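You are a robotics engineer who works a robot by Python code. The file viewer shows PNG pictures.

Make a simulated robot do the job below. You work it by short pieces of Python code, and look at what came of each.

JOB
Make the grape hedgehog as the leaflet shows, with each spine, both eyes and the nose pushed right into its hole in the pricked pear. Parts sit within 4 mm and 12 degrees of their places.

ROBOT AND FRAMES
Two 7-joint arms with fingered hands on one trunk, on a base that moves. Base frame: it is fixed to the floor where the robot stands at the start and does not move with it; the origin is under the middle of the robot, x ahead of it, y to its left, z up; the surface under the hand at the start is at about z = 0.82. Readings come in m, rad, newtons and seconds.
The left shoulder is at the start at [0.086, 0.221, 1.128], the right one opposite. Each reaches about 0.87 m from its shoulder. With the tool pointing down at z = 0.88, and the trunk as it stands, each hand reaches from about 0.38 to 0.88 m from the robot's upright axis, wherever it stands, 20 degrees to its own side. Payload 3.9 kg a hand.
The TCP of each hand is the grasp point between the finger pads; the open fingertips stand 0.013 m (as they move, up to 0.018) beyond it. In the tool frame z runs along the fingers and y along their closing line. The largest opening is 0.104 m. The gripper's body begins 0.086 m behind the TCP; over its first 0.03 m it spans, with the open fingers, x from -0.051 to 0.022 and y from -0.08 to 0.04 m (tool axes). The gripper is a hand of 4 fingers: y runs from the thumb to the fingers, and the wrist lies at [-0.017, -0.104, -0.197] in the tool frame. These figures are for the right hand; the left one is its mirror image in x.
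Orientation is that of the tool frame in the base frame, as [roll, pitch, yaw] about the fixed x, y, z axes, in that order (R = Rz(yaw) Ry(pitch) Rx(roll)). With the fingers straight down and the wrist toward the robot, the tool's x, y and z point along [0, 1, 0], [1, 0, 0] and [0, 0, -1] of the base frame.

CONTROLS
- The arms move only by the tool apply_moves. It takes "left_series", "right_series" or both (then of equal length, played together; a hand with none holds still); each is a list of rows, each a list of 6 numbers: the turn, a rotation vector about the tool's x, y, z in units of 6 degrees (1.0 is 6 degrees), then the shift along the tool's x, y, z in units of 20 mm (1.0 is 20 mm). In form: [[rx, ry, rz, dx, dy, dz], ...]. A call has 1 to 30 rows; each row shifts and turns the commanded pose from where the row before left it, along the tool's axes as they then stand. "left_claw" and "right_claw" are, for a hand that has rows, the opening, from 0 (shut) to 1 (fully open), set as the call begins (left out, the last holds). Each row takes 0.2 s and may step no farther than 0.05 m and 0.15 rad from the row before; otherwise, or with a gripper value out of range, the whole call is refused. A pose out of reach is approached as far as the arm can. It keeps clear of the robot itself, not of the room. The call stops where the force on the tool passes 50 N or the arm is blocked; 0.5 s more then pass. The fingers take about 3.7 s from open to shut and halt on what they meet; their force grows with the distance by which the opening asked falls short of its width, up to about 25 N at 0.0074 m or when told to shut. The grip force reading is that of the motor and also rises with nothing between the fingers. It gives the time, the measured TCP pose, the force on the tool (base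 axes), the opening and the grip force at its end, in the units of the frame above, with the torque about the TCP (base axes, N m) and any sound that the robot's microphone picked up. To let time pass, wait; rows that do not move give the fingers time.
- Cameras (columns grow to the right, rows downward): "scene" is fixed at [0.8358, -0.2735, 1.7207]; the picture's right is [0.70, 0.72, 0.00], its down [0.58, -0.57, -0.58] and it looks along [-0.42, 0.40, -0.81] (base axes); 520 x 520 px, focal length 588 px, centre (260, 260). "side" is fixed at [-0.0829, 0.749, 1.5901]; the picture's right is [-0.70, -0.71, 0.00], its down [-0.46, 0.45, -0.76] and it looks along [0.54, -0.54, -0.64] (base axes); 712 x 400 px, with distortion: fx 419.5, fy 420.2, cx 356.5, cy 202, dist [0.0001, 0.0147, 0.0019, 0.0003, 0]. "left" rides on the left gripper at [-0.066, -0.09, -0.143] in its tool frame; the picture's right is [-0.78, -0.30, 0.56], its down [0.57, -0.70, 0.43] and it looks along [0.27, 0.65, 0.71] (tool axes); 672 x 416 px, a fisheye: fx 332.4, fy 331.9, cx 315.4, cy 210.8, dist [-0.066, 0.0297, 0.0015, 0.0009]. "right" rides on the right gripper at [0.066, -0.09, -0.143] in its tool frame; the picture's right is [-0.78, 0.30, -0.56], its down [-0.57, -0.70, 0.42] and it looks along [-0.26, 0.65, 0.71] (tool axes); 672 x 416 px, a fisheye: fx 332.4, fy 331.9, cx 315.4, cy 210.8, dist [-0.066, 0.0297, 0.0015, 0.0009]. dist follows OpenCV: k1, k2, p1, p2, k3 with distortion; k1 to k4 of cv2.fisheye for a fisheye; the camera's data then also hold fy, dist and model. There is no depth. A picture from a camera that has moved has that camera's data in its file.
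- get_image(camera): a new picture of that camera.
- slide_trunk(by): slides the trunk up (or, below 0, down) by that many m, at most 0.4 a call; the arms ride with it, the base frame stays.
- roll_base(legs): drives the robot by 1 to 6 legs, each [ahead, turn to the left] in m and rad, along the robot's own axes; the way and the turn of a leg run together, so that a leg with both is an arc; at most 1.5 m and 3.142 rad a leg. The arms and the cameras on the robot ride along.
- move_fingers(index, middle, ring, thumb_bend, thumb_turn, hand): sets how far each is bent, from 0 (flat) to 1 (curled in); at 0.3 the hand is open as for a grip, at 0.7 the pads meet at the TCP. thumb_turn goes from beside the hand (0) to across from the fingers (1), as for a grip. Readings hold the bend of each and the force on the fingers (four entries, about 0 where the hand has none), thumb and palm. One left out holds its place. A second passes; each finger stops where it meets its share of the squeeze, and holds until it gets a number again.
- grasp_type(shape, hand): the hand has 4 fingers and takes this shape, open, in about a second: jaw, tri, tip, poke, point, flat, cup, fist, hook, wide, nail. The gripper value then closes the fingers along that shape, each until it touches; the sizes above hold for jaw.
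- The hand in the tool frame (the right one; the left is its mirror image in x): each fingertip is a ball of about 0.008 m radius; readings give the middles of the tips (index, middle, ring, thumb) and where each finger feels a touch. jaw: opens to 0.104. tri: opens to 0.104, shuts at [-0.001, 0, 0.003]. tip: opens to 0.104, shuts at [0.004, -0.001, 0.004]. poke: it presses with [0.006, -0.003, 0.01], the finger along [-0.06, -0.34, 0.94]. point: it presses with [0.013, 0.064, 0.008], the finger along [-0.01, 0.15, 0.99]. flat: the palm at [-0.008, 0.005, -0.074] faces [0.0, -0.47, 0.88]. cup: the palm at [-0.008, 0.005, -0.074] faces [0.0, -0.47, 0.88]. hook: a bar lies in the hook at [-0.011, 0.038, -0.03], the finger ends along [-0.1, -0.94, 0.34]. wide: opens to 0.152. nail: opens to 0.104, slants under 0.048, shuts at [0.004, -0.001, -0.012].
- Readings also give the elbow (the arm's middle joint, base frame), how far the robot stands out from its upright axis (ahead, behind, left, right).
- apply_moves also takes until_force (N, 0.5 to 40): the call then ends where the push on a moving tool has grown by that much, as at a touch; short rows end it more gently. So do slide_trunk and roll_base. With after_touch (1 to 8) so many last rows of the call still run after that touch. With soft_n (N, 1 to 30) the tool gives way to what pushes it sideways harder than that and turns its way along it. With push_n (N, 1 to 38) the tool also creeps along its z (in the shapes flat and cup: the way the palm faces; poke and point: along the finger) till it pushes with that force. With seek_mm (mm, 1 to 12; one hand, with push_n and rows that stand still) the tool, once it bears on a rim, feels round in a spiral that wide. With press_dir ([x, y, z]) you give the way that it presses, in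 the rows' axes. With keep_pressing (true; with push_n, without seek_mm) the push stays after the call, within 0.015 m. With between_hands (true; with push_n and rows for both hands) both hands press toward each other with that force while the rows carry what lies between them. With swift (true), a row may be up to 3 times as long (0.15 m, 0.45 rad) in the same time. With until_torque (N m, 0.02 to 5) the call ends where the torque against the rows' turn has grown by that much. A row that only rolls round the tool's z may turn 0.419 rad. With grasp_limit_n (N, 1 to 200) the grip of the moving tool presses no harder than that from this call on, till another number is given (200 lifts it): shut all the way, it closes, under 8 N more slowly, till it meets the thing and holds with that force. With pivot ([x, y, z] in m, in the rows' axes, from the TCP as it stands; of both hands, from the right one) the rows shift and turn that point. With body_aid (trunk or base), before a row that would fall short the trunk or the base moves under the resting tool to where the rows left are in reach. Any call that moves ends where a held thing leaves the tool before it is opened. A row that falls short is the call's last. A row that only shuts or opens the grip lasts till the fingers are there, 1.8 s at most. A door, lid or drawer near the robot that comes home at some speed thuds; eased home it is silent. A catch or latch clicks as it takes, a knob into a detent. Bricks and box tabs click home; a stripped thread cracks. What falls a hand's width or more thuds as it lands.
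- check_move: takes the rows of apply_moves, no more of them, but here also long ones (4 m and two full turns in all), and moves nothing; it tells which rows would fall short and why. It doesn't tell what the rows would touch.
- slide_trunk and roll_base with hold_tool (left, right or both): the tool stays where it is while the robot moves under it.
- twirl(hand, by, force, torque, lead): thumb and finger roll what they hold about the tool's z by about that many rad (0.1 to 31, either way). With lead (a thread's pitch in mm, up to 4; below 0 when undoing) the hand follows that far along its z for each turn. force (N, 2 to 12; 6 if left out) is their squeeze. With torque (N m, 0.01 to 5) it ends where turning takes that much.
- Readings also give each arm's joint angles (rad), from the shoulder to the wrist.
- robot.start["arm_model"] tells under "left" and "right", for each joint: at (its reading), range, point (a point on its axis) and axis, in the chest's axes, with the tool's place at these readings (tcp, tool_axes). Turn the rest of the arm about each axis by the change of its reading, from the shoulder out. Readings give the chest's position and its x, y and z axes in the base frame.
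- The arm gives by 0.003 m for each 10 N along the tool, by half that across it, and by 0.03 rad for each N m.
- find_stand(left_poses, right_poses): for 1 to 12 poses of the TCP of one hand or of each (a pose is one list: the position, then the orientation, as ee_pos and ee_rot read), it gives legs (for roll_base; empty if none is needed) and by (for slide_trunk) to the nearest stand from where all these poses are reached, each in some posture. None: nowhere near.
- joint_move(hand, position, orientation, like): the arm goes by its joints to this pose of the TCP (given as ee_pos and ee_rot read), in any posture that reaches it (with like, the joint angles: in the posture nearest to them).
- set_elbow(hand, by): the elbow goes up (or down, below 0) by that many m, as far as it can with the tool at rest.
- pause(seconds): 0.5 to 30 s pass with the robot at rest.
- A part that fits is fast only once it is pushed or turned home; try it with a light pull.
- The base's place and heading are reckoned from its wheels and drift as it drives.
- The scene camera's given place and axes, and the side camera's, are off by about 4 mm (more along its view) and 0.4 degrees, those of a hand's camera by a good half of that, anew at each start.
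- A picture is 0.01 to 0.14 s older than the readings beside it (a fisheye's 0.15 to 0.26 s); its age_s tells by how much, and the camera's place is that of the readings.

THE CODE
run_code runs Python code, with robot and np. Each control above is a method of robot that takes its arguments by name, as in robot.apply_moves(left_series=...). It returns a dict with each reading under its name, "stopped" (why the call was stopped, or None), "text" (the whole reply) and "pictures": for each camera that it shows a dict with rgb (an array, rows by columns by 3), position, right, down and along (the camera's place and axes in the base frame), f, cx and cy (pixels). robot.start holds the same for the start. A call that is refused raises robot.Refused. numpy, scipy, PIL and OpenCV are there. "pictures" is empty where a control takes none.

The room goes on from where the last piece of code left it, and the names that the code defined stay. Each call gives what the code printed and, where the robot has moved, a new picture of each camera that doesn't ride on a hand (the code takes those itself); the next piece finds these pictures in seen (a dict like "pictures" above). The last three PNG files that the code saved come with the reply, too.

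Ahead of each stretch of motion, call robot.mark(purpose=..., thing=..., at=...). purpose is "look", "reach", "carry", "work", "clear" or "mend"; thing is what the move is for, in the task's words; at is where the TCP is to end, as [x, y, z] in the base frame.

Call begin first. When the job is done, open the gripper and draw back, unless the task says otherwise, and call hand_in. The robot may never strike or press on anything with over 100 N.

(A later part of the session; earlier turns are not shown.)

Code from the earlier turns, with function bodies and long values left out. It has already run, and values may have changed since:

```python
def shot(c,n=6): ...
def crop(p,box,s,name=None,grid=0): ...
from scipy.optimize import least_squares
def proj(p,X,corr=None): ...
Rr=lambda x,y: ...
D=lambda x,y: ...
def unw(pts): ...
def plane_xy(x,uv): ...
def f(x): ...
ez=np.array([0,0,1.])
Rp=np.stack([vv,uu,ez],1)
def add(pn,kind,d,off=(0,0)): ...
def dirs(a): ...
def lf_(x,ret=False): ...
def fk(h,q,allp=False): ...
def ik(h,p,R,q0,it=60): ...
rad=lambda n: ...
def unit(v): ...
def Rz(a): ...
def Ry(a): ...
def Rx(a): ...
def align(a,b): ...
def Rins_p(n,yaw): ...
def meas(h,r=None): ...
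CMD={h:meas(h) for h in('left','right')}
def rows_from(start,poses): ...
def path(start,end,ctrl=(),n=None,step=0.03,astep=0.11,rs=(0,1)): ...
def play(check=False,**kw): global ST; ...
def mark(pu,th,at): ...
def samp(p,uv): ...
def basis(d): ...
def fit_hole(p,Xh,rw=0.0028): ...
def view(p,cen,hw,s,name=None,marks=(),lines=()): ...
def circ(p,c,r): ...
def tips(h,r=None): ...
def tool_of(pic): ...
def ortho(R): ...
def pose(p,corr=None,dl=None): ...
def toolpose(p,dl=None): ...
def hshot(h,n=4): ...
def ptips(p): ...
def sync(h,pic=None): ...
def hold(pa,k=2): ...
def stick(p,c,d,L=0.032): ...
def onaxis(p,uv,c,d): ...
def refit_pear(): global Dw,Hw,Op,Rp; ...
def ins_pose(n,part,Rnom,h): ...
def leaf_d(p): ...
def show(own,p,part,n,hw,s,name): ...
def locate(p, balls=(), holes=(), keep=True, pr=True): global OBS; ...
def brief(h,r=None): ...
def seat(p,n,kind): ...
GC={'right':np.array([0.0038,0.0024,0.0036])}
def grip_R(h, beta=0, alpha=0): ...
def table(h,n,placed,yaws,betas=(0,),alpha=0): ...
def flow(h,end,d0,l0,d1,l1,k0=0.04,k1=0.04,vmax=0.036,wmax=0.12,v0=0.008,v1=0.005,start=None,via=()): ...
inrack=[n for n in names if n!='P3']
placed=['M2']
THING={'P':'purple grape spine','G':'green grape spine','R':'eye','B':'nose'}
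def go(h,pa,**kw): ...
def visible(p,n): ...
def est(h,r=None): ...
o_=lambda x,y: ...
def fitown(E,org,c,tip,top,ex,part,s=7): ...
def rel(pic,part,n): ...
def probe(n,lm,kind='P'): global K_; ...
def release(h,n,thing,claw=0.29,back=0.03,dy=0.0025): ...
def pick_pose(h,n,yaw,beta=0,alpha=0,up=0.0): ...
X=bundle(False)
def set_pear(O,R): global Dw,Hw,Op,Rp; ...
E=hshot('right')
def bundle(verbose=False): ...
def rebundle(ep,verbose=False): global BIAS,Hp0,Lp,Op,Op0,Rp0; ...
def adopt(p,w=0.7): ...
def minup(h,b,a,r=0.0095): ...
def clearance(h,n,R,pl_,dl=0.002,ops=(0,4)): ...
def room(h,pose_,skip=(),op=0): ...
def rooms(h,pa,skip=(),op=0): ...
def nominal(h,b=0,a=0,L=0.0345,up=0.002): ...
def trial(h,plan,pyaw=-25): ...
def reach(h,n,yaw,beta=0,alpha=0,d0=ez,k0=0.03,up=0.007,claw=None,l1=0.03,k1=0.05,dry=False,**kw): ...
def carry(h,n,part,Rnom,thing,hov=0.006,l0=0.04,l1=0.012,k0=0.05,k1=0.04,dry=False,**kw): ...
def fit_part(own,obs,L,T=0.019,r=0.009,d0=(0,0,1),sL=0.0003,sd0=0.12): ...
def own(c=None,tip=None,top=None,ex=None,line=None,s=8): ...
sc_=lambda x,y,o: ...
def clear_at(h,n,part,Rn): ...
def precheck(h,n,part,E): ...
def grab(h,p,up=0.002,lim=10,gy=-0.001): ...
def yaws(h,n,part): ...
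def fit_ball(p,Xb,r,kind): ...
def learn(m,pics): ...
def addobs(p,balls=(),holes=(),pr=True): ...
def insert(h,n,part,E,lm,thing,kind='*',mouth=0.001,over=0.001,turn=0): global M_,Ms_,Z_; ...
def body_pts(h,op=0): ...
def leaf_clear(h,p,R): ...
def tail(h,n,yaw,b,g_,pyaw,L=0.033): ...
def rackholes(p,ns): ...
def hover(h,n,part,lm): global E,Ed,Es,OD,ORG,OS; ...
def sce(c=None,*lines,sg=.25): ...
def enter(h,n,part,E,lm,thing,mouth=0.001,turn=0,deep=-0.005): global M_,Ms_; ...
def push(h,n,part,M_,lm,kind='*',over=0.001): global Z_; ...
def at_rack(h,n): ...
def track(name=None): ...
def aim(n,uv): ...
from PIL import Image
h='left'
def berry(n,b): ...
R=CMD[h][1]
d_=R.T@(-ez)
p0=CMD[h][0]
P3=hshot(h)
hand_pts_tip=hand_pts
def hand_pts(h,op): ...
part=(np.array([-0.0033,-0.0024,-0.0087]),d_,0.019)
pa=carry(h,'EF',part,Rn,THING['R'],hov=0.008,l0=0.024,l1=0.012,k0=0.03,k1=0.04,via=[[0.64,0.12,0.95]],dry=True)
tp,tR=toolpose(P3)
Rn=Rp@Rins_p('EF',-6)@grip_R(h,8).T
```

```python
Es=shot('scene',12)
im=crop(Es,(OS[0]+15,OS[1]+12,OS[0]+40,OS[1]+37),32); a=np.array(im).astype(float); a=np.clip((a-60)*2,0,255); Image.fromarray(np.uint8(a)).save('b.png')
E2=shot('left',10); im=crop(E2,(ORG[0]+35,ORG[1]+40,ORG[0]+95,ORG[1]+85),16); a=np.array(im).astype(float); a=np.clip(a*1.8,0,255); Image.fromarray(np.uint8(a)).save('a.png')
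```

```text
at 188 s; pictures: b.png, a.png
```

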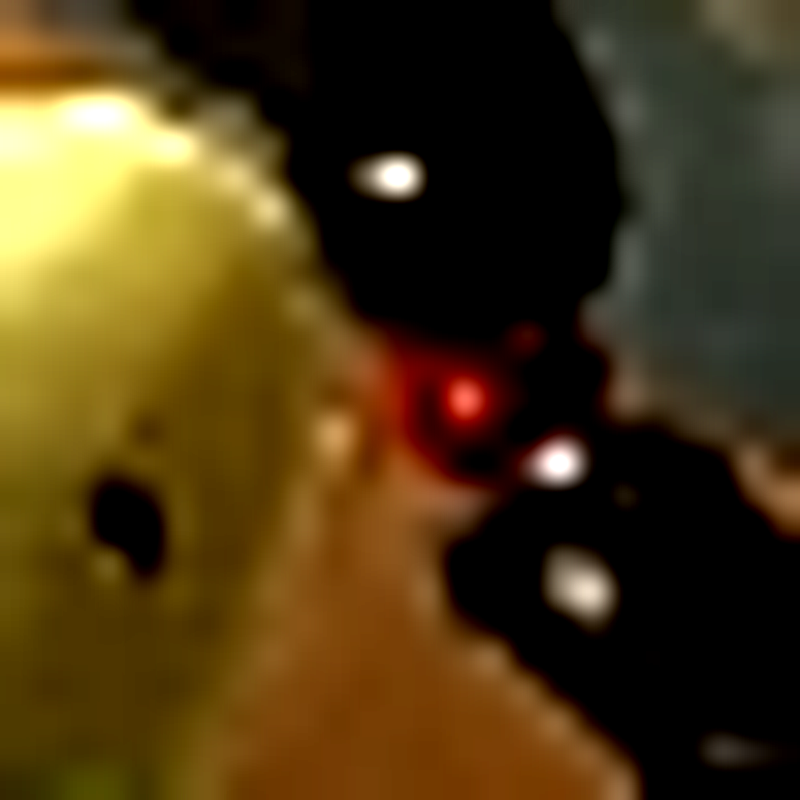

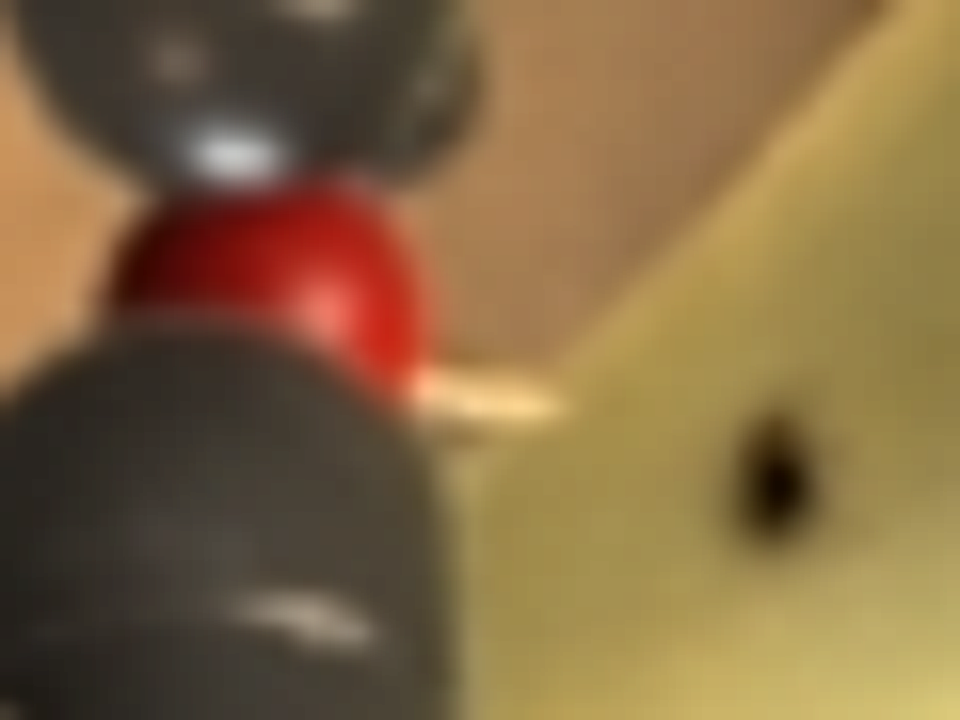

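```python
def fit_b(own_,obs,L,d0,sL=0.0005,sd0=0.1):
    tp,tR=toolpose(own_); t=own_['st']['left_touch']; t=np.array([t[0],t[3]],float); mid=t.mean(0); d0=unit(d0); a,b=basis(d0); ax=unit(t[0]-t[1])
    def f(x):
        c=x[:3]; d=unit(d0+a*x[3]+b*x[4]); res=[]
        for p,k,uv,sg in obs:
            if k=='line':
                q=proj(p,[tp+tR@c,tp+tR@(c+d*x[5])]); tt=unit(q[1]-q[0]); res.append(((uv-q[0])@[tt[1],-tt[0]])/sg)
            else: res+=list((proj(p,tp+tR@(c+d*{'c':0,'tip':x[5]}[k]))[0]-uv)/sg)
        return np.r_[res,(c-mid-d0*0.0007)/0.0008,(c-mid)@ax/0.0005,x[3:5]/sd0,(x[5]-L)/sL]
    s=least_squares(f,np.r_[mid,0,0,L],x_scale=[1e-3]*3+[.03,.03,1e-3]); x=s.x; d=unit(d0+a*x[3]+b*x[4])
    print('c',(x[:3]*1000).round(1),'mid',(mid*1000).round(1),'d',d.round(3),'d0',d0.round(3),'L',round(x[5]*1000,1),'tip',((x[:3]+d*x[5])*1000).round(1),'res',s.fun.round(1),'sd',np.sqrt(np.diag(np.linalg.inv(s.jac.T@s.jac))).round(4))
    return x[:3],d,x[5]
print(E['st']['left_touch'])
ob=own((413,488.5),(575,527),line=(515,520))+sce((485,380),(407,408))
pt=fit_b(E,ob,0.018,d_,sL=0.003,sd0=0.07); rel(E,pt,'EF')
```

```text
[[-0.0046, 0.0021, -0.0086], None, None, [-0.0011, -0.0067, -0.0103]]
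c [-3.  -2.6 -8.6] mid [-2.8 -2.3 -9.4] d [-0.17  -0.012  0.985] d0 [-0.135 -0.037  0.99 ] L 16.2 tip [-5.8 -2.8  7.3] res [ 0.   0.  -0.2  1.3 -0.5  0.3 -0.1 -0.7 -0.1 -0.3  0.1 -0.1  0.6 -0.2 -0.6] sd [0.0003 0.0003 0.0005 0.0318 0.0537 0.0012]
tip height mm 11.1 lateral(tool) [ 0.  -0.1 -0. ] angle 2.6
at 188 s; pictures: none, as the robot has not moved
```

```python
part=fit_b(E,ob,0.0172,d_,sL=0.001,sd0=0.07)
locate(E,[],['EF','EN','cM1','cM2','cF2','cM3','cN1','cN2'],keep=False); aim('EF',(667,563)); rel(E,part,'EF')
lm=['EN','cM1','cM2','cF2','cM3','cN1','cN2']
enter(h,'EF',part,E,lm,THING['R'],mouth=0.001,deep=-0.004)
```

```text
c [-3.  -2.6 -8.7] mid [-2.8 -2.3 -9.4] d [-0.156  0.003  0.988] d0 [-0.135 -0.037  0.99 ] L 16.7 tip [-5.6 -2.5  7.9] res [ 0.   0.  -0.1  1.4 -0.5  0.3 -0.2 -0.8 -0.1 -0.3  0.1 -0.1  0.5 -0.4 -0.5] sd [0.0003 0.0003 0.0005 0.0261 0.0406 0.0008]
cM1 [-0.19  0.19] 9.24 0.83 | cM2 [0.07 0.1 ] 9.25 1.0 | cF2 [-0.23 -0.32] 9.43 0.8 | cM3 [-0.07 -0.24] 9.18 0.92 | cN1 [-0.17 -0.07] 9.03 0.77 | cN2 [-0.88  0.26] 9.1 0.63 | EF [ 0.23 -0.97] 0.14 | EN [0.31 1.87] 0.31 | 
dl [ 0.1 -0.1 -0.   0.1 -0.2  0.2]
aim shift [ 0.6  0.  -0.1]
tip height mm 10.5 lateral(tool) [ 0.3 -0.3  0. ] angle 2.7
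{'board': 27.1, 'rack': 154.2, 'parts': 245.6, 'spines': 10.1, 'leaf': 22.7}
left t 188.8 stop None pos [0.5514 0.2057 0.882 ] err(tool) mm [-0.4  0.2 -1. ] rot [ 0.2  0.1 -0.1] Ftool [-0.4  0.1  0.1] w 0.0037 gf 6.8 [5.7, 0.1, 0.0, 0.0, 5.4, 0.0] tips [-0.0078, 0.0066, -0.0118] [0.0002, -0.0132, -0.0138]
   ['left_touch: [[-0.0041, 0.0016, -0.0082], -, -, [-0.0003, -0.0071, -0.0104]]']
cM1 [-0.23 -0.09] 9.26 0.8 | cM2 [ 0.2  -0.19] 9.3 0.96 | cF2 [-0.07 -0.87] 9.45 0.86 | cM3 [ 0.07 -0.39] 9.24 0.83 | cN1 [-0.34 -0.18] 9.08 0.84 | cN2 [-1.03 -0.03] 9.07 0.74 | EN [0.08 2.22] 0.38 | 
dl [-0.1 -0.2 -0.3 -0.5 -0.7 -0.7]
tip height mm 1.0 lateral(tool) [-0.9  0.1 -0.1] angle 0.2
c.png origin 275 219 scale 7
left t 190.0 stop None pos [0.5469 0.2051 0.8771] err(tool) mm [ 0.9 -0.2  0.8] rot [-0.2  0.2 -0.1] Ftool [ 0.  -0.1  0.5] w 0.0037 gf 6.6 [6.0, 0.0, 0.1, 0.1, 5.9, 0.0] tips [-0.0078, 0.0066, -0.0118] [0.0002, -0.0132, -0.0138]
   ['left_touch: [[-0.0034, 0.0018, -0.0074], -, -, [-0.0014, -0.0067, -0.0103]]']
cM1 [-0.19 -0.15] 9.19 0.8 | cM2 [ 0.07 -0.15] 9.22 0.98 | cF2 [ 0.03 -0.69] 9.42 0.8 | cM3 [-0.19 -0.32] 9.17 0.88 | cN1 [-0.35 -0.39] 9.1 0.78 | cN2 [-1.04  0.14] 9.04 0.74 | EN [0.77 4.89] 0.43 | 
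dl [-0.1 -0.2 -0.3  0.4 -0.3 -0.1]
tip height mm -4.6 lateral(tool) [0.5 0.1 0.1] angle 0.3
a.png origin 275 219 scale 8
b.png origin 315 265 scale 16
at 190 s; pictures: scene, side, c.png, a.png, b.png
```

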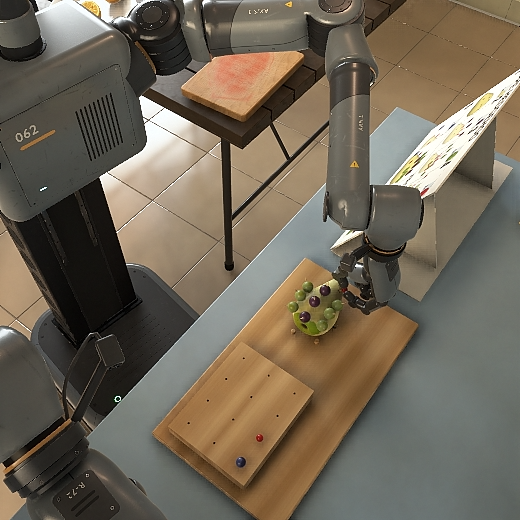

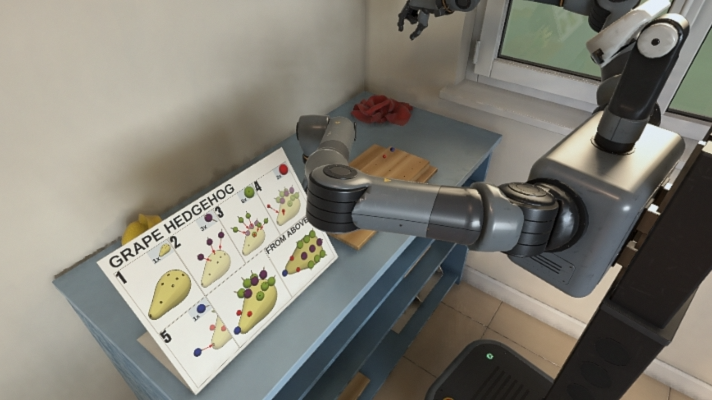

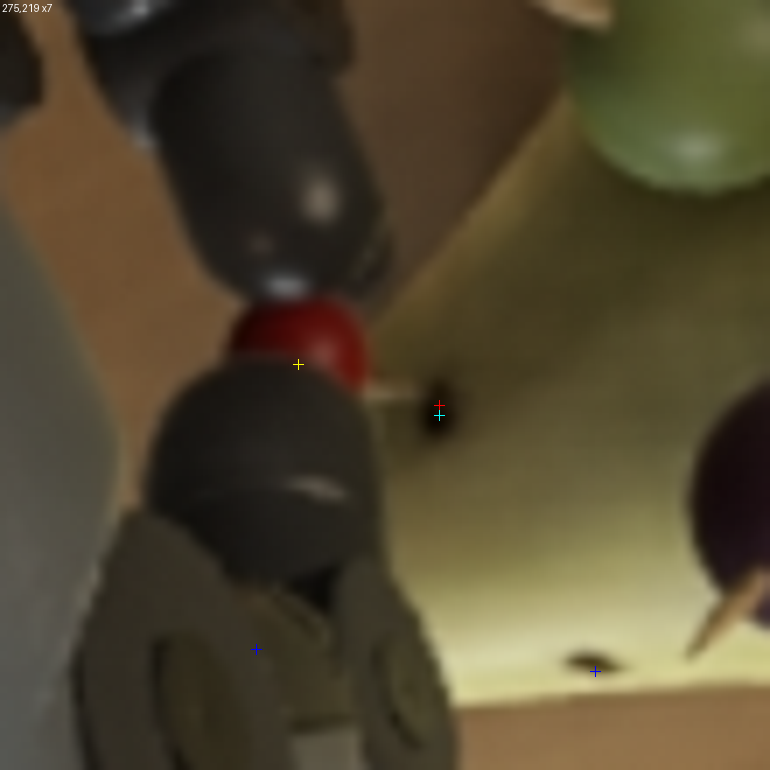

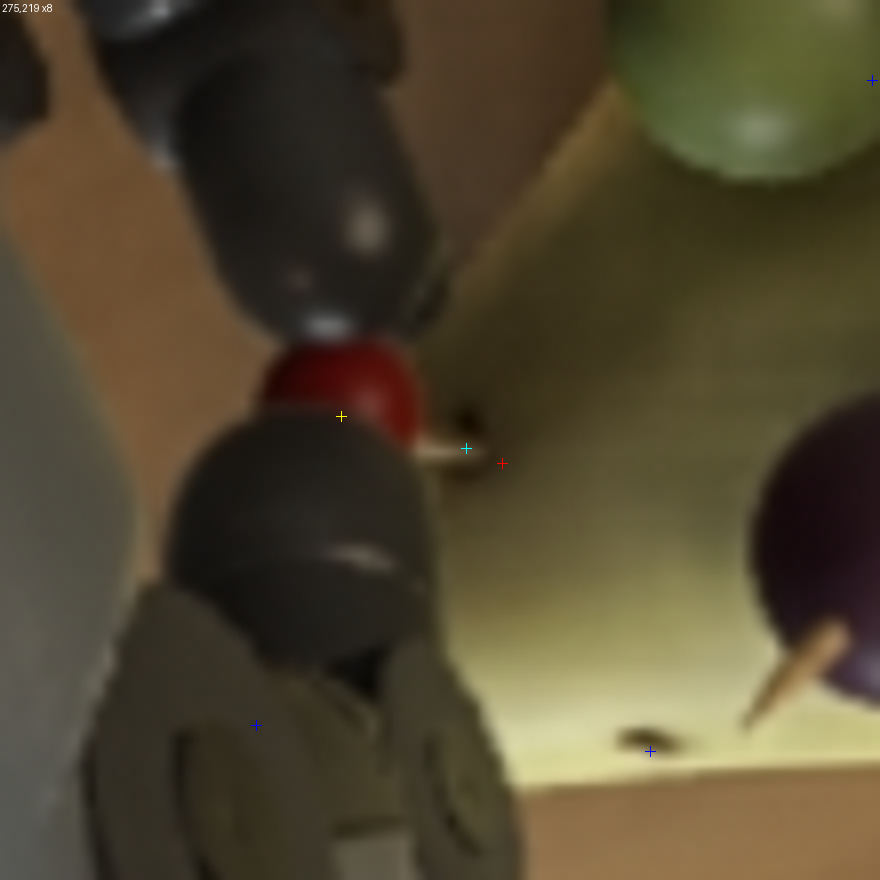

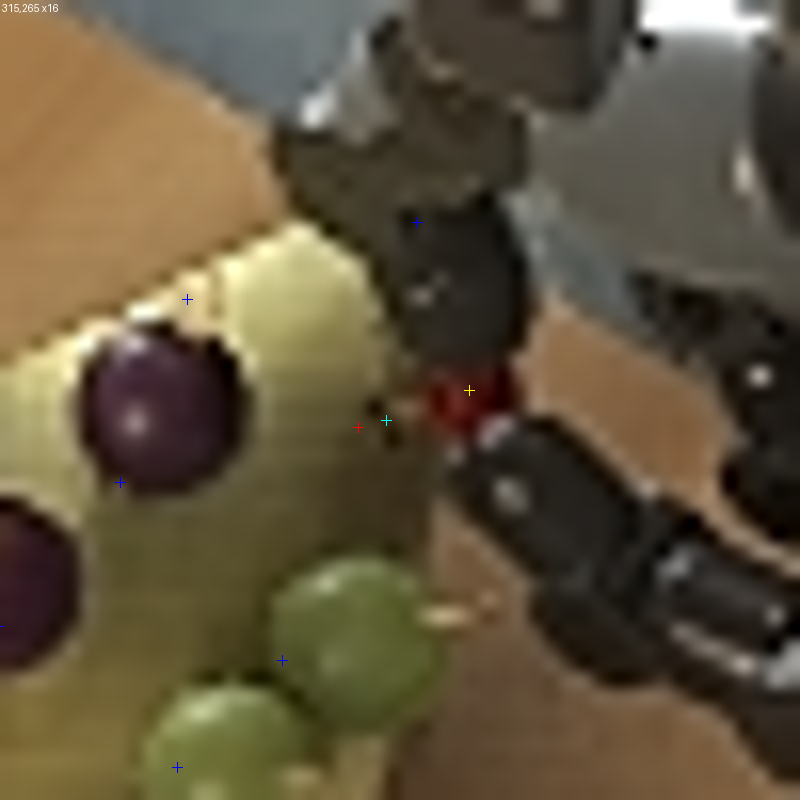

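```python
def push_b(n,part,M_,lm,over=0.0012,uf=3):
    global Z_,Zs_
    sync(h,M_); Rn=CMD[h][1]; depth=part[2]-rad(n)+0.0002; h0=rel(M_,part,n)[0]
    zs=[z for z in (-0.001,-0.004,-0.0075,-0.011) if h0-0.001>z>-depth+0.003]+[-depth+0.0015,-depth,-depth-over]
    play(left=hold([ins_pose(n,part,Rn,z) for z in zs],2),until_force=uf)
    Z_=hshot(h); Z_['dl']=M_['dl'].copy(); locate(Z_,[],lm,keep=False); hh,_=rel(Z_,part,n); print('centre over hole',round((hh+part[2])*1000,1))
    show(Z_,Z_,part,n,55,8,'a.png'); Zs_=shot('scene',3); show(Z_,Zs_,part,n,25,16,'b.png')
lm=['cM1','cM2','cF2','cM3','cN1','cN2']
push_b('EF',part,M_,lm,over=0.0008)
```

```text
tip height mm -4.6 lateral(tool) [0.5 0.1 0.1] angle 0.3
left t 192.9 stop None pos [0.5437 0.202  0.8723] err(tool) mm [-0.2 -0.2 -1.2] rot [ 0.2 -0.   0.1] Ftool [ 0.7 -0.  -1.8] w 0.0032 gf 6.2 [8.6, 0.0, 0.1, 0.0, 6.5, 0.0] tips [-0.0078, 0.0073, -0.0111] [-0.0003, -0.0131, -0.012]
   ['left_touch: [[-0.0063, 0.0012, -0.006], -, -, [-0.0008, -0.0081, -0.0096]]']
cM1 [0.45 0.81] 9.22 0.79 | cM2 [0.28 0.25] 9.24 0.98 | cF2 [-0.23 -0.24] 9.42 0.82 | cM3 [-0.18 -0.51] 9.21 0.9 | cN1 [ 0.24 -0.11] 9.08 0.77 | cN2 [-0.49 -0.11] 9.05 0.79 | 
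dl [-0.1  0.1 -0.2  0.   0.5 -0.1]
tip height mm -10.9 lateral(tool) [ 0. -0.  0.] angle 0.3
centre over hole 5.8
a.png origin 275 219 scale 8
b.png origin 312 266 scale 16
at 193 s; pictures: scene, side, a.png, b.png
```

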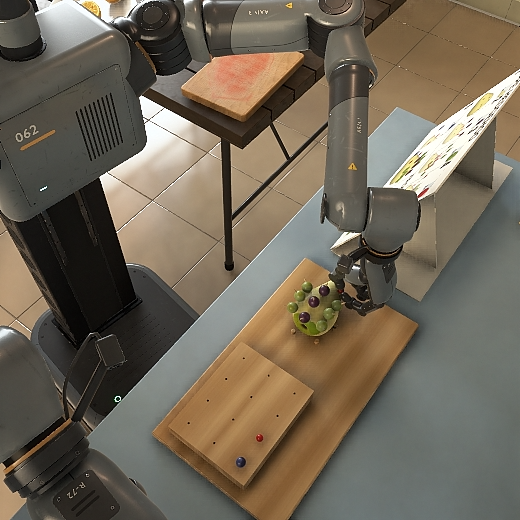

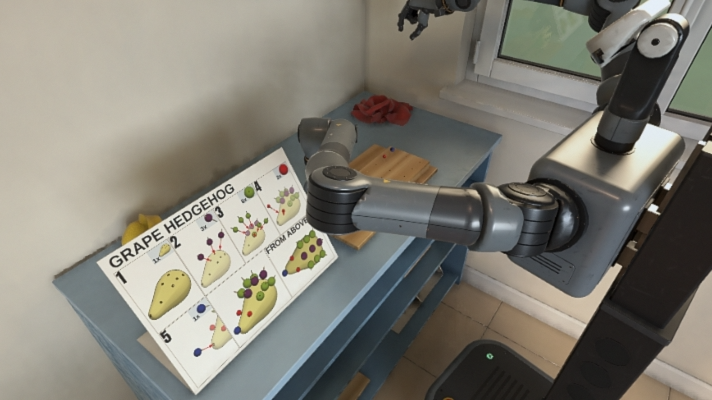

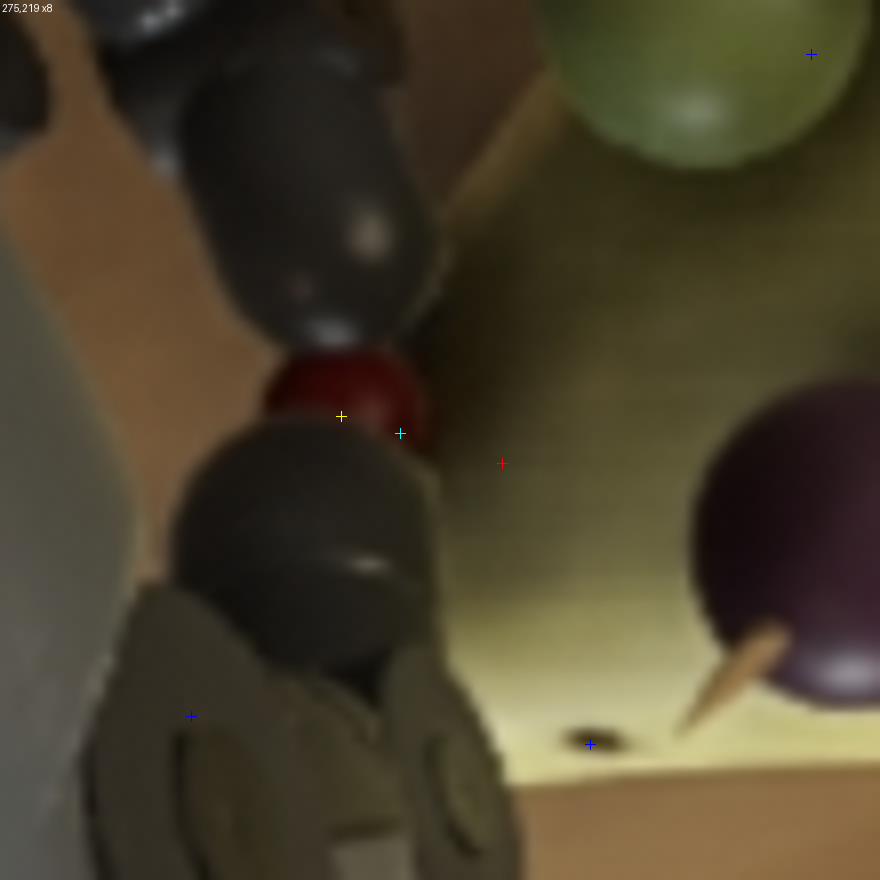

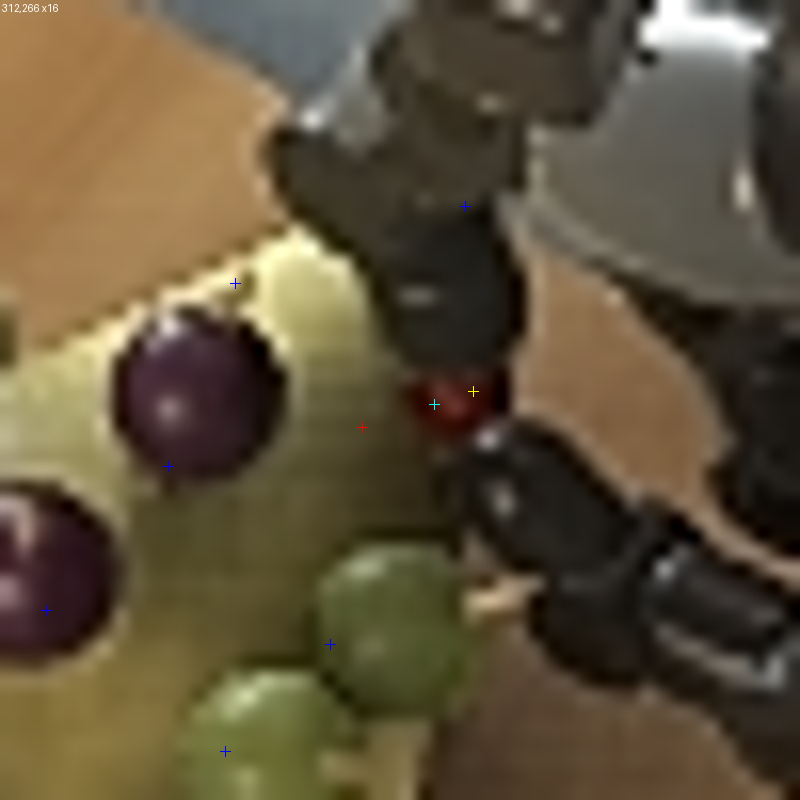

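```python
sync(h,Z_); p0,R_=CMD[h]
rm=rooms(h,[(p0+Dw['EF']*z,R_) for z in (0,0.006,0.016,0.024)],op=8); print(rm); assert min(rm.values())>4
release(h,'EF',THING['R'],claw=0.19,dy=0.0,back=0.024)
l_=hshot(h); locate(l_,[],lm+['EN'],keep=False); seat(l_,'EF','R')
view(l_,proj(l_,Hw['EF'])[0],60,7,'a.png',lines=[(circ(l_,Hw['EF']+Dw['EF']*.0055,.0053),'cyan')])
S_=track('b.png'); seat(S_,'EF','R')
```

```text
{'board': 23.0, 'rack': 154.2, 'parts': 246.5, 'spines': 10.0, 'leaf': 20.8}
left t 195.7 stop None pos [0.557  0.2095 0.8908] err(tool) mm [ 0.1 -0.5  0.1] rot [-0. -0. -0.] Ftool [ 0.1 -0.2 -0.5] w 0.0206 gf 0.0 [0.1, 0.0, 0.0, 0.0, 0.1, 0.1] tips [-0.0094, 0.017, -0.0121] [0.0002, -0.0191, -0.0129]
cM1 [-0.4   0.64] 9.34 0.83 | cM2 [ 0.07 -0.42] 9.36 0.93 | cF2 [-0.92 -1.4 ] 9.55 0.87 | cM3 [ 0.11 -1.41] 9.31 0.83 | cN1 [-0.05  0.2 ] 9.19 0.8 | cN2 [-0.42 -0.19] 9.16 0.72 | EN [-0.27  2.02] 0.4 | 
dl [-0.1 -0.2 -0.6 -1.5 -0.8 -1.8]
left EF centre above hole mm 6.9 off axis 0.4 r 5.2 q 0.9
a.png origin 288 219 scale 7
pear moved [-0.8  4.2  0.5] ['cM1', 'cM2', 'cM3', 'cN1', 'cN2', 'cN3', 'cF2', 'cF3'] 0.39
b.png origin 272 245 scale 9
scene EF centre above hole mm 6.5 off axis 1.3 r 5.0 q 0.54
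at 196 s; pictures: scene, side, a.png, b.png
```

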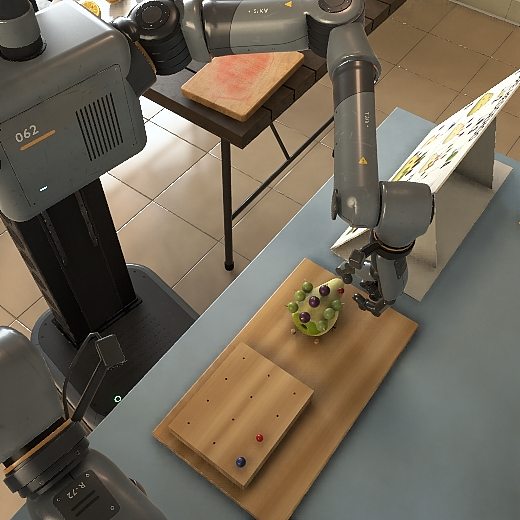

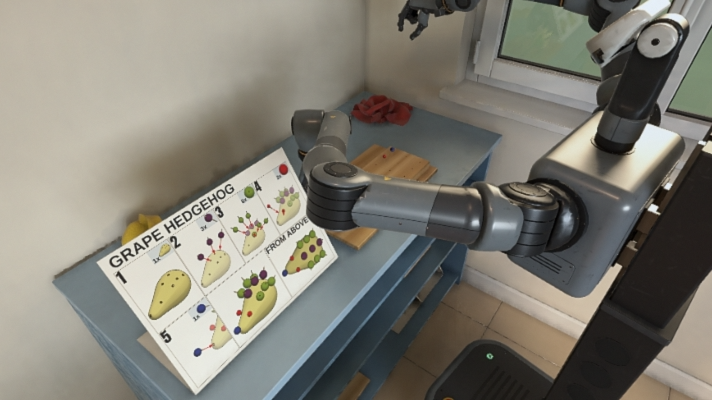

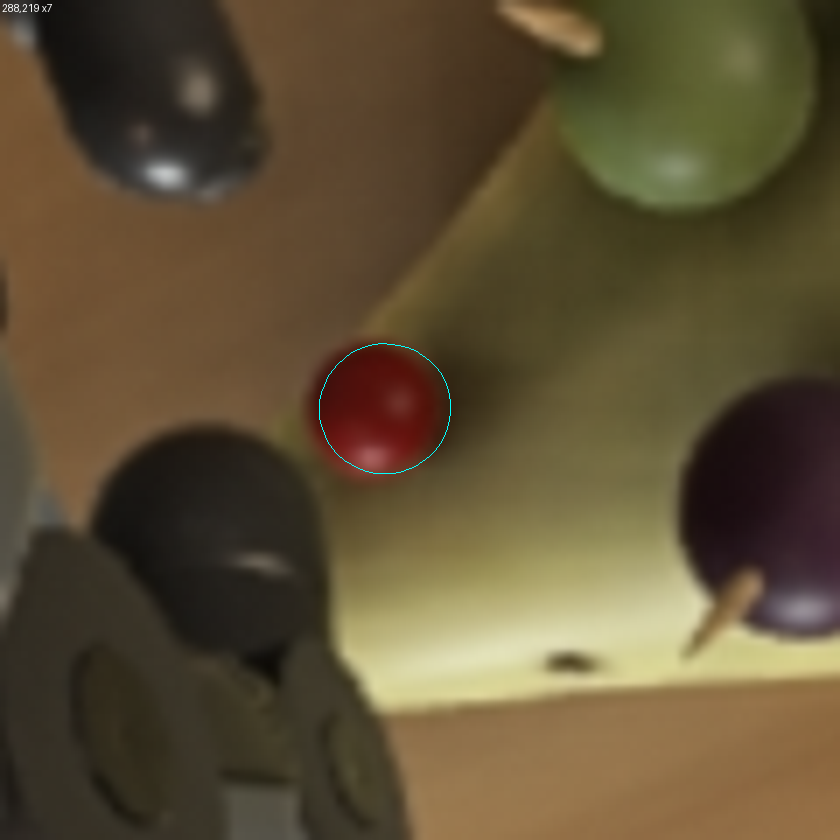

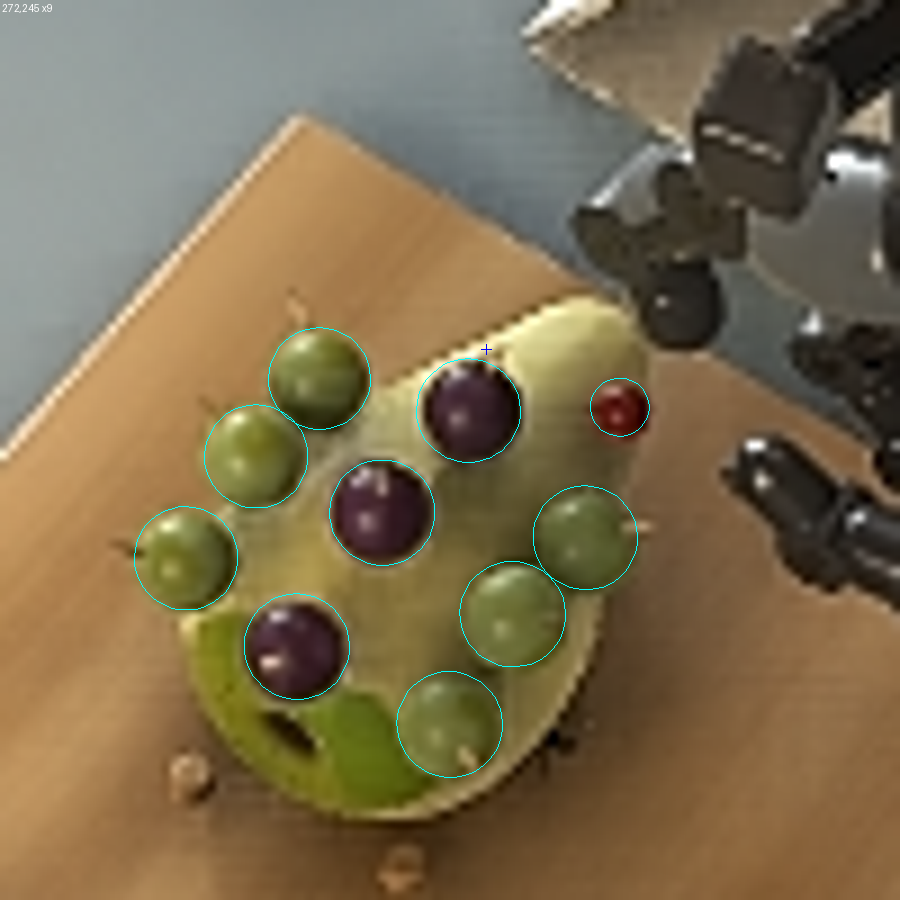

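```python
l_=hshot(h,8); locate(l_,[],['cM1','cM2','cF2','cM3','cN1','cN2','cN3','cF3'],keep=False); seat(l_,'EF','R')
learn('EF',[l_,S_]); e=X['cEF']-Hw['EF']; print('along',e@Dw['EF'],'off',np.linalg.norm(e-Dw['EF']*(e@Dw['EF'])))
for m in placed: seat(l_,m,'*')
uv=proj(l_,Hw['EF'])[0].astype(int); im=crop(l_,(uv[0]-25,uv[1]-20,uv[0]+25,uv[1]+20),16); a=np.array(im).astype(float); Image.fromarray(np.uint8(np.clip(a*2.2,0,255))).save('a.png')
```

```text
cM1 [-0.13  0.82] 9.32 0.86 | cM2 [0.44 0.21] 9.33 0.93 | cF2 [-0.06 -0.95] 9.52 0.87 | cM3 [ 0.56 -0.43] 9.29 0.83 | cN1 [-0.19  0.52] 9.17 0.8 | cN2 [-0.51  0.48] 9.11 0.72 | cN3 [-0.24 -0.5 ] 9.14 0.78 | cF3 [-0.36 -0.39] 9.28 0.7 | 
dl [ 0.  -0.  -0.1 -1.9 -1.6 -1.5]
left EF centre above hole mm 7.7 off axis 0.2 r 5.3 q 0.89
EF 1 [ 1.   0.7 -0.1] along 0.0067084527956940915 off 0.0009447100735759926
left M2 centre above hole mm 10.9 off axis 0.1 r 9.3 q 0.93
left M3 centre above hole mm 11.0 off axis 0.7 r 9.2 q 0.88
left M1 centre above hole mm 10.7 off axis 0.8 r 9.3 q 0.86
left N1 centre above hole mm 9.8 off axis 0.1 r 9.1 q 0.8
left N2 centre above hole mm 10.2 off axis 0.2 r 9.1 q 0.72
left N3 centre above hole mm 9.6 off axis 0.6 r 9.1 q 0.77
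left F1 centre above hole mm 10.6 off axis 1.3 r 9.6 q 0.7
left F2 centre above hole mm 12.5 off axis 0.1 r 9.5 q 0.87
left F3 centre above hole mm 10.6 off axis 0.1 r 9.3 q 0.72
left EF centre above hole mm 7.8 off axis 0.4 r 5.1 q 0.86
at 196 s; pictures: a.png
```

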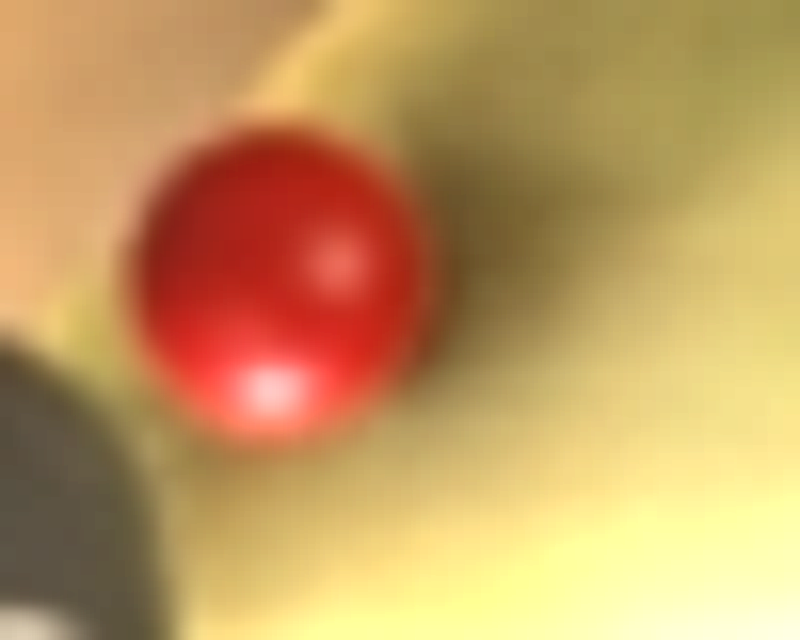

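```python
sync(h,l_); p0,R_=CMD[h]; D_=Dw['EF']; cb=np.array([-0.0042,-0.0022,0.0003])
pz=lambda z:(Hw['EF']+D_*z-R_@cb,R_)
print(((p0-pz(0.0055)[0])@R_*1000).round(1))
mark('work',THING['R'],pz(0.0055)[0])
play(left=hold([pz(z) for z in (0.019,0.017,0.015,0.013,0.0115,0.0105)],1),left_claw=0.0,until_force=2)
M_=hshot(h); locate(M_,[],lm,keep=False); tp,tR=toolpose(M_); print('berry in tool',((Hw['EF']+D_*0.007-tp)@tR*1000).round(1))
view(M_,proj(M_,Hw['EF'])[0],55,8,'a.png'); S_=shot('scene',3); view(S_,proj(S_,Hw['EF'])[0],25,16,'b.png');
```

```text
[  2.1   0.1 -13.1]
left t 198.0 stop None pos [0.5522 0.2072 0.884 ] err(tool) mm [ 1.3  1.3 -2.1] rot [ 0.1  0.1 -0. ] Ftool [-0.1  0.3 -0.2] w 0.0 gf 3.0 [0.1, 0.0, 0.1, 0.1, 0.0, 0.0] tips [-0.0066, 0.003, -0.012] [0.0001, -0.0081, -0.013]
cM1 [0.4  0.33] 9.2 0.82 | cM2 [0.22 0.08] 9.23 0.96 | cF2 [ 0.11 -0.42] 9.38 0.84 | cM3 [-0.12 -0.1 ] 9.18 0.88 | cN1 [-0.16 -0.15] 9.04 0.81 | cN2 [-0.83  0.14] 9.0 0.74 | 
dl [-0.1  0.   0.  -0.4 -0.3  0.2]
berry in tool [-5.8 -2.9  5.8]
a.png origin 289 223 scale 8
b.png origin 313 266 scale 16
at 198 s; pictures: scene, side, a.png, b.png
```

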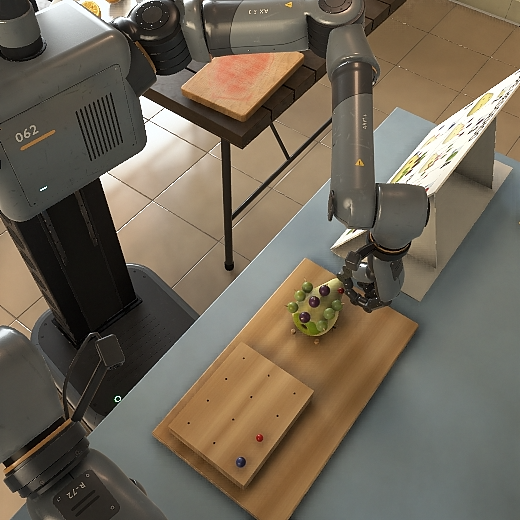

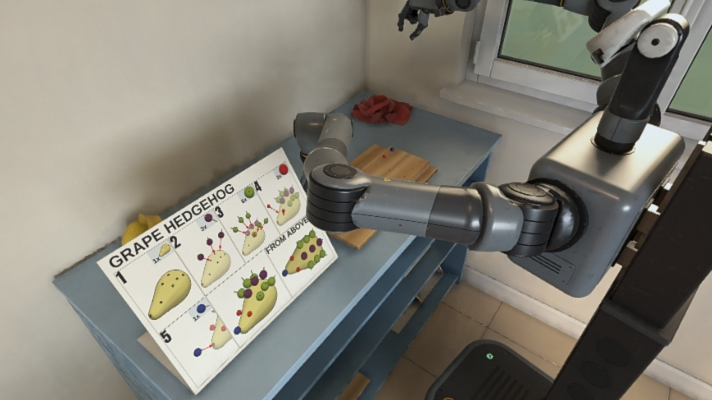

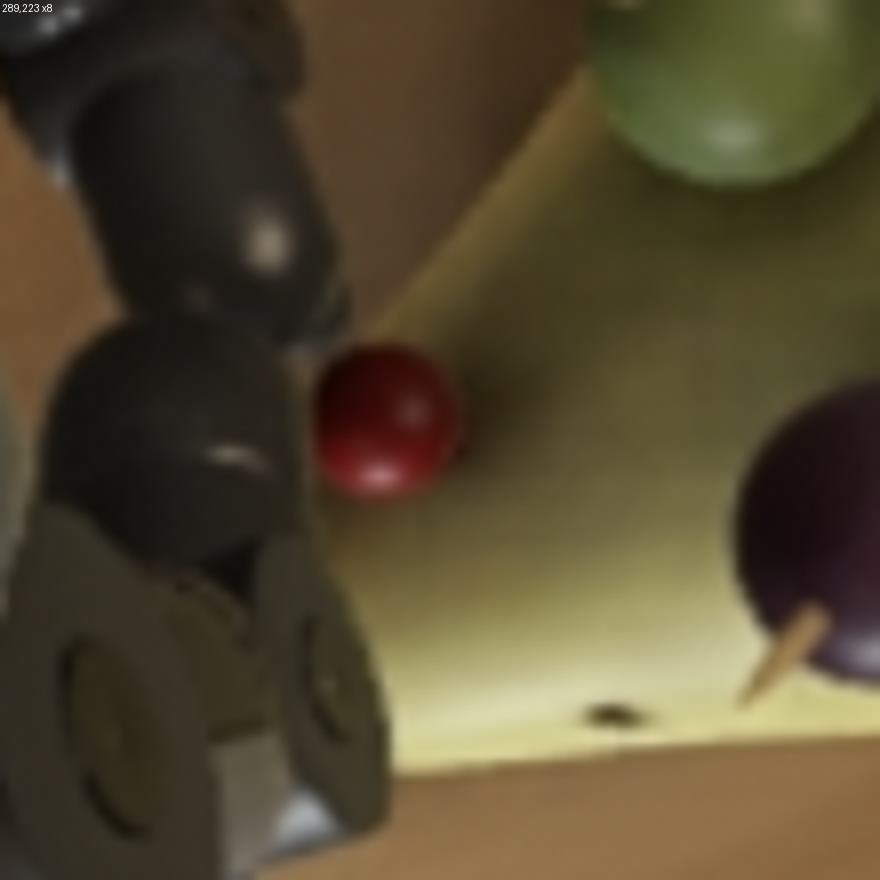

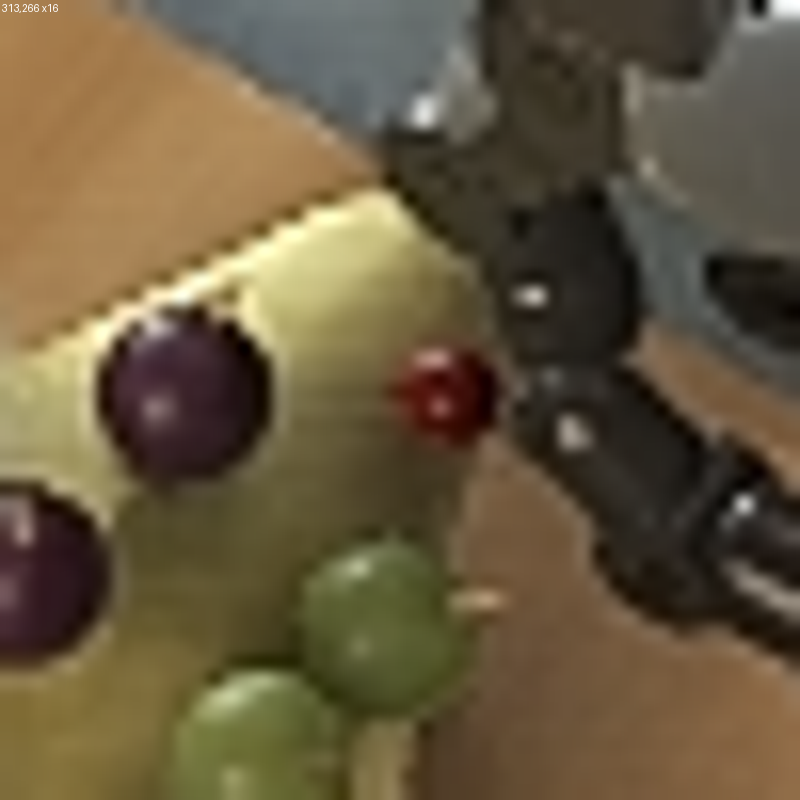

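```python
seat(M_,'EF','R'); sync(h,M_); R_=CMD[h][1]
play(left=hold([pz(z) for z in (0.009,0.007,0.0055,0.004,0.0028)],2),until_force=2.2)
Z_=hshot(h); locate(Z_,[],lm,keep=False); tp,tR=toolpose(Z_); print('seated berry in tool',((Hw['EF']+D_*0.0055-tp)@tR*1000).round(1)); seat(Z_,'EF','R')
view(Z_,proj(Z_,Hw['EF'])[0],55,8,'a.png',lines=[(circ(Z_,Hw['EF']+Dw['EF']*.0055,.0053),'cyan')]); S_=shot('scene',3); view(S_,proj(S_,Hw['EF'])[0],25,16,'b.png');
```

```text
left EF centre above hole mm 6.8 off axis 0.6 r 5.1 q 0.82
left t 199.8 stop stopped in row 7 (left hand): the force on the tool changed by as much as was asked; the commanded pose now lies on the row's line, as far along as the tool got pos [0.5469 0.2033 0.8794] err(tool) mm [-0.  -0.6 -2.3] rot [-0.1 -0.   0.1] Ftool [-0.3 -0.8 -1.7] w 0.0 gf 5.7 [0.0, 0.0, 0.0, 0.1, 0.0, 0.1] tips [-0.0066, 0.003, -0.012] [-0.0001, -0.0078, -0.0139]
   ["stopped in row 7 (left hand): the force on the tool changed by as much as was asked; the commanded pose now lies on the row's line, as far along as the tool got"]
cM1 [0.26 1.08] 9.19 0.81 | cM2 [0.01 0.06] 9.23 1.0 | cF2 [-0.9  -0.13] 9.44 0.77 | cM3 [-0.44 -1.06] 9.23 0.87 | cN1 [0.88 0.14] 9.07 0.76 | cN2 [-0.06 -0.19] 9.12 0.73 | 
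dl [-0.1 -0.  -0.5 -1.3 -0.5 -0.1]
seated berry in tool [-3.6 -0.6 -0.9]
left EF centre above hole mm 7.7 off axis 1.3 r 6.3 q 0.24
a.png origin 276 218 scale 8
b.png origin 313 266 scale 16
at 200 s; pictures: scene, side, a.png, b.png
```

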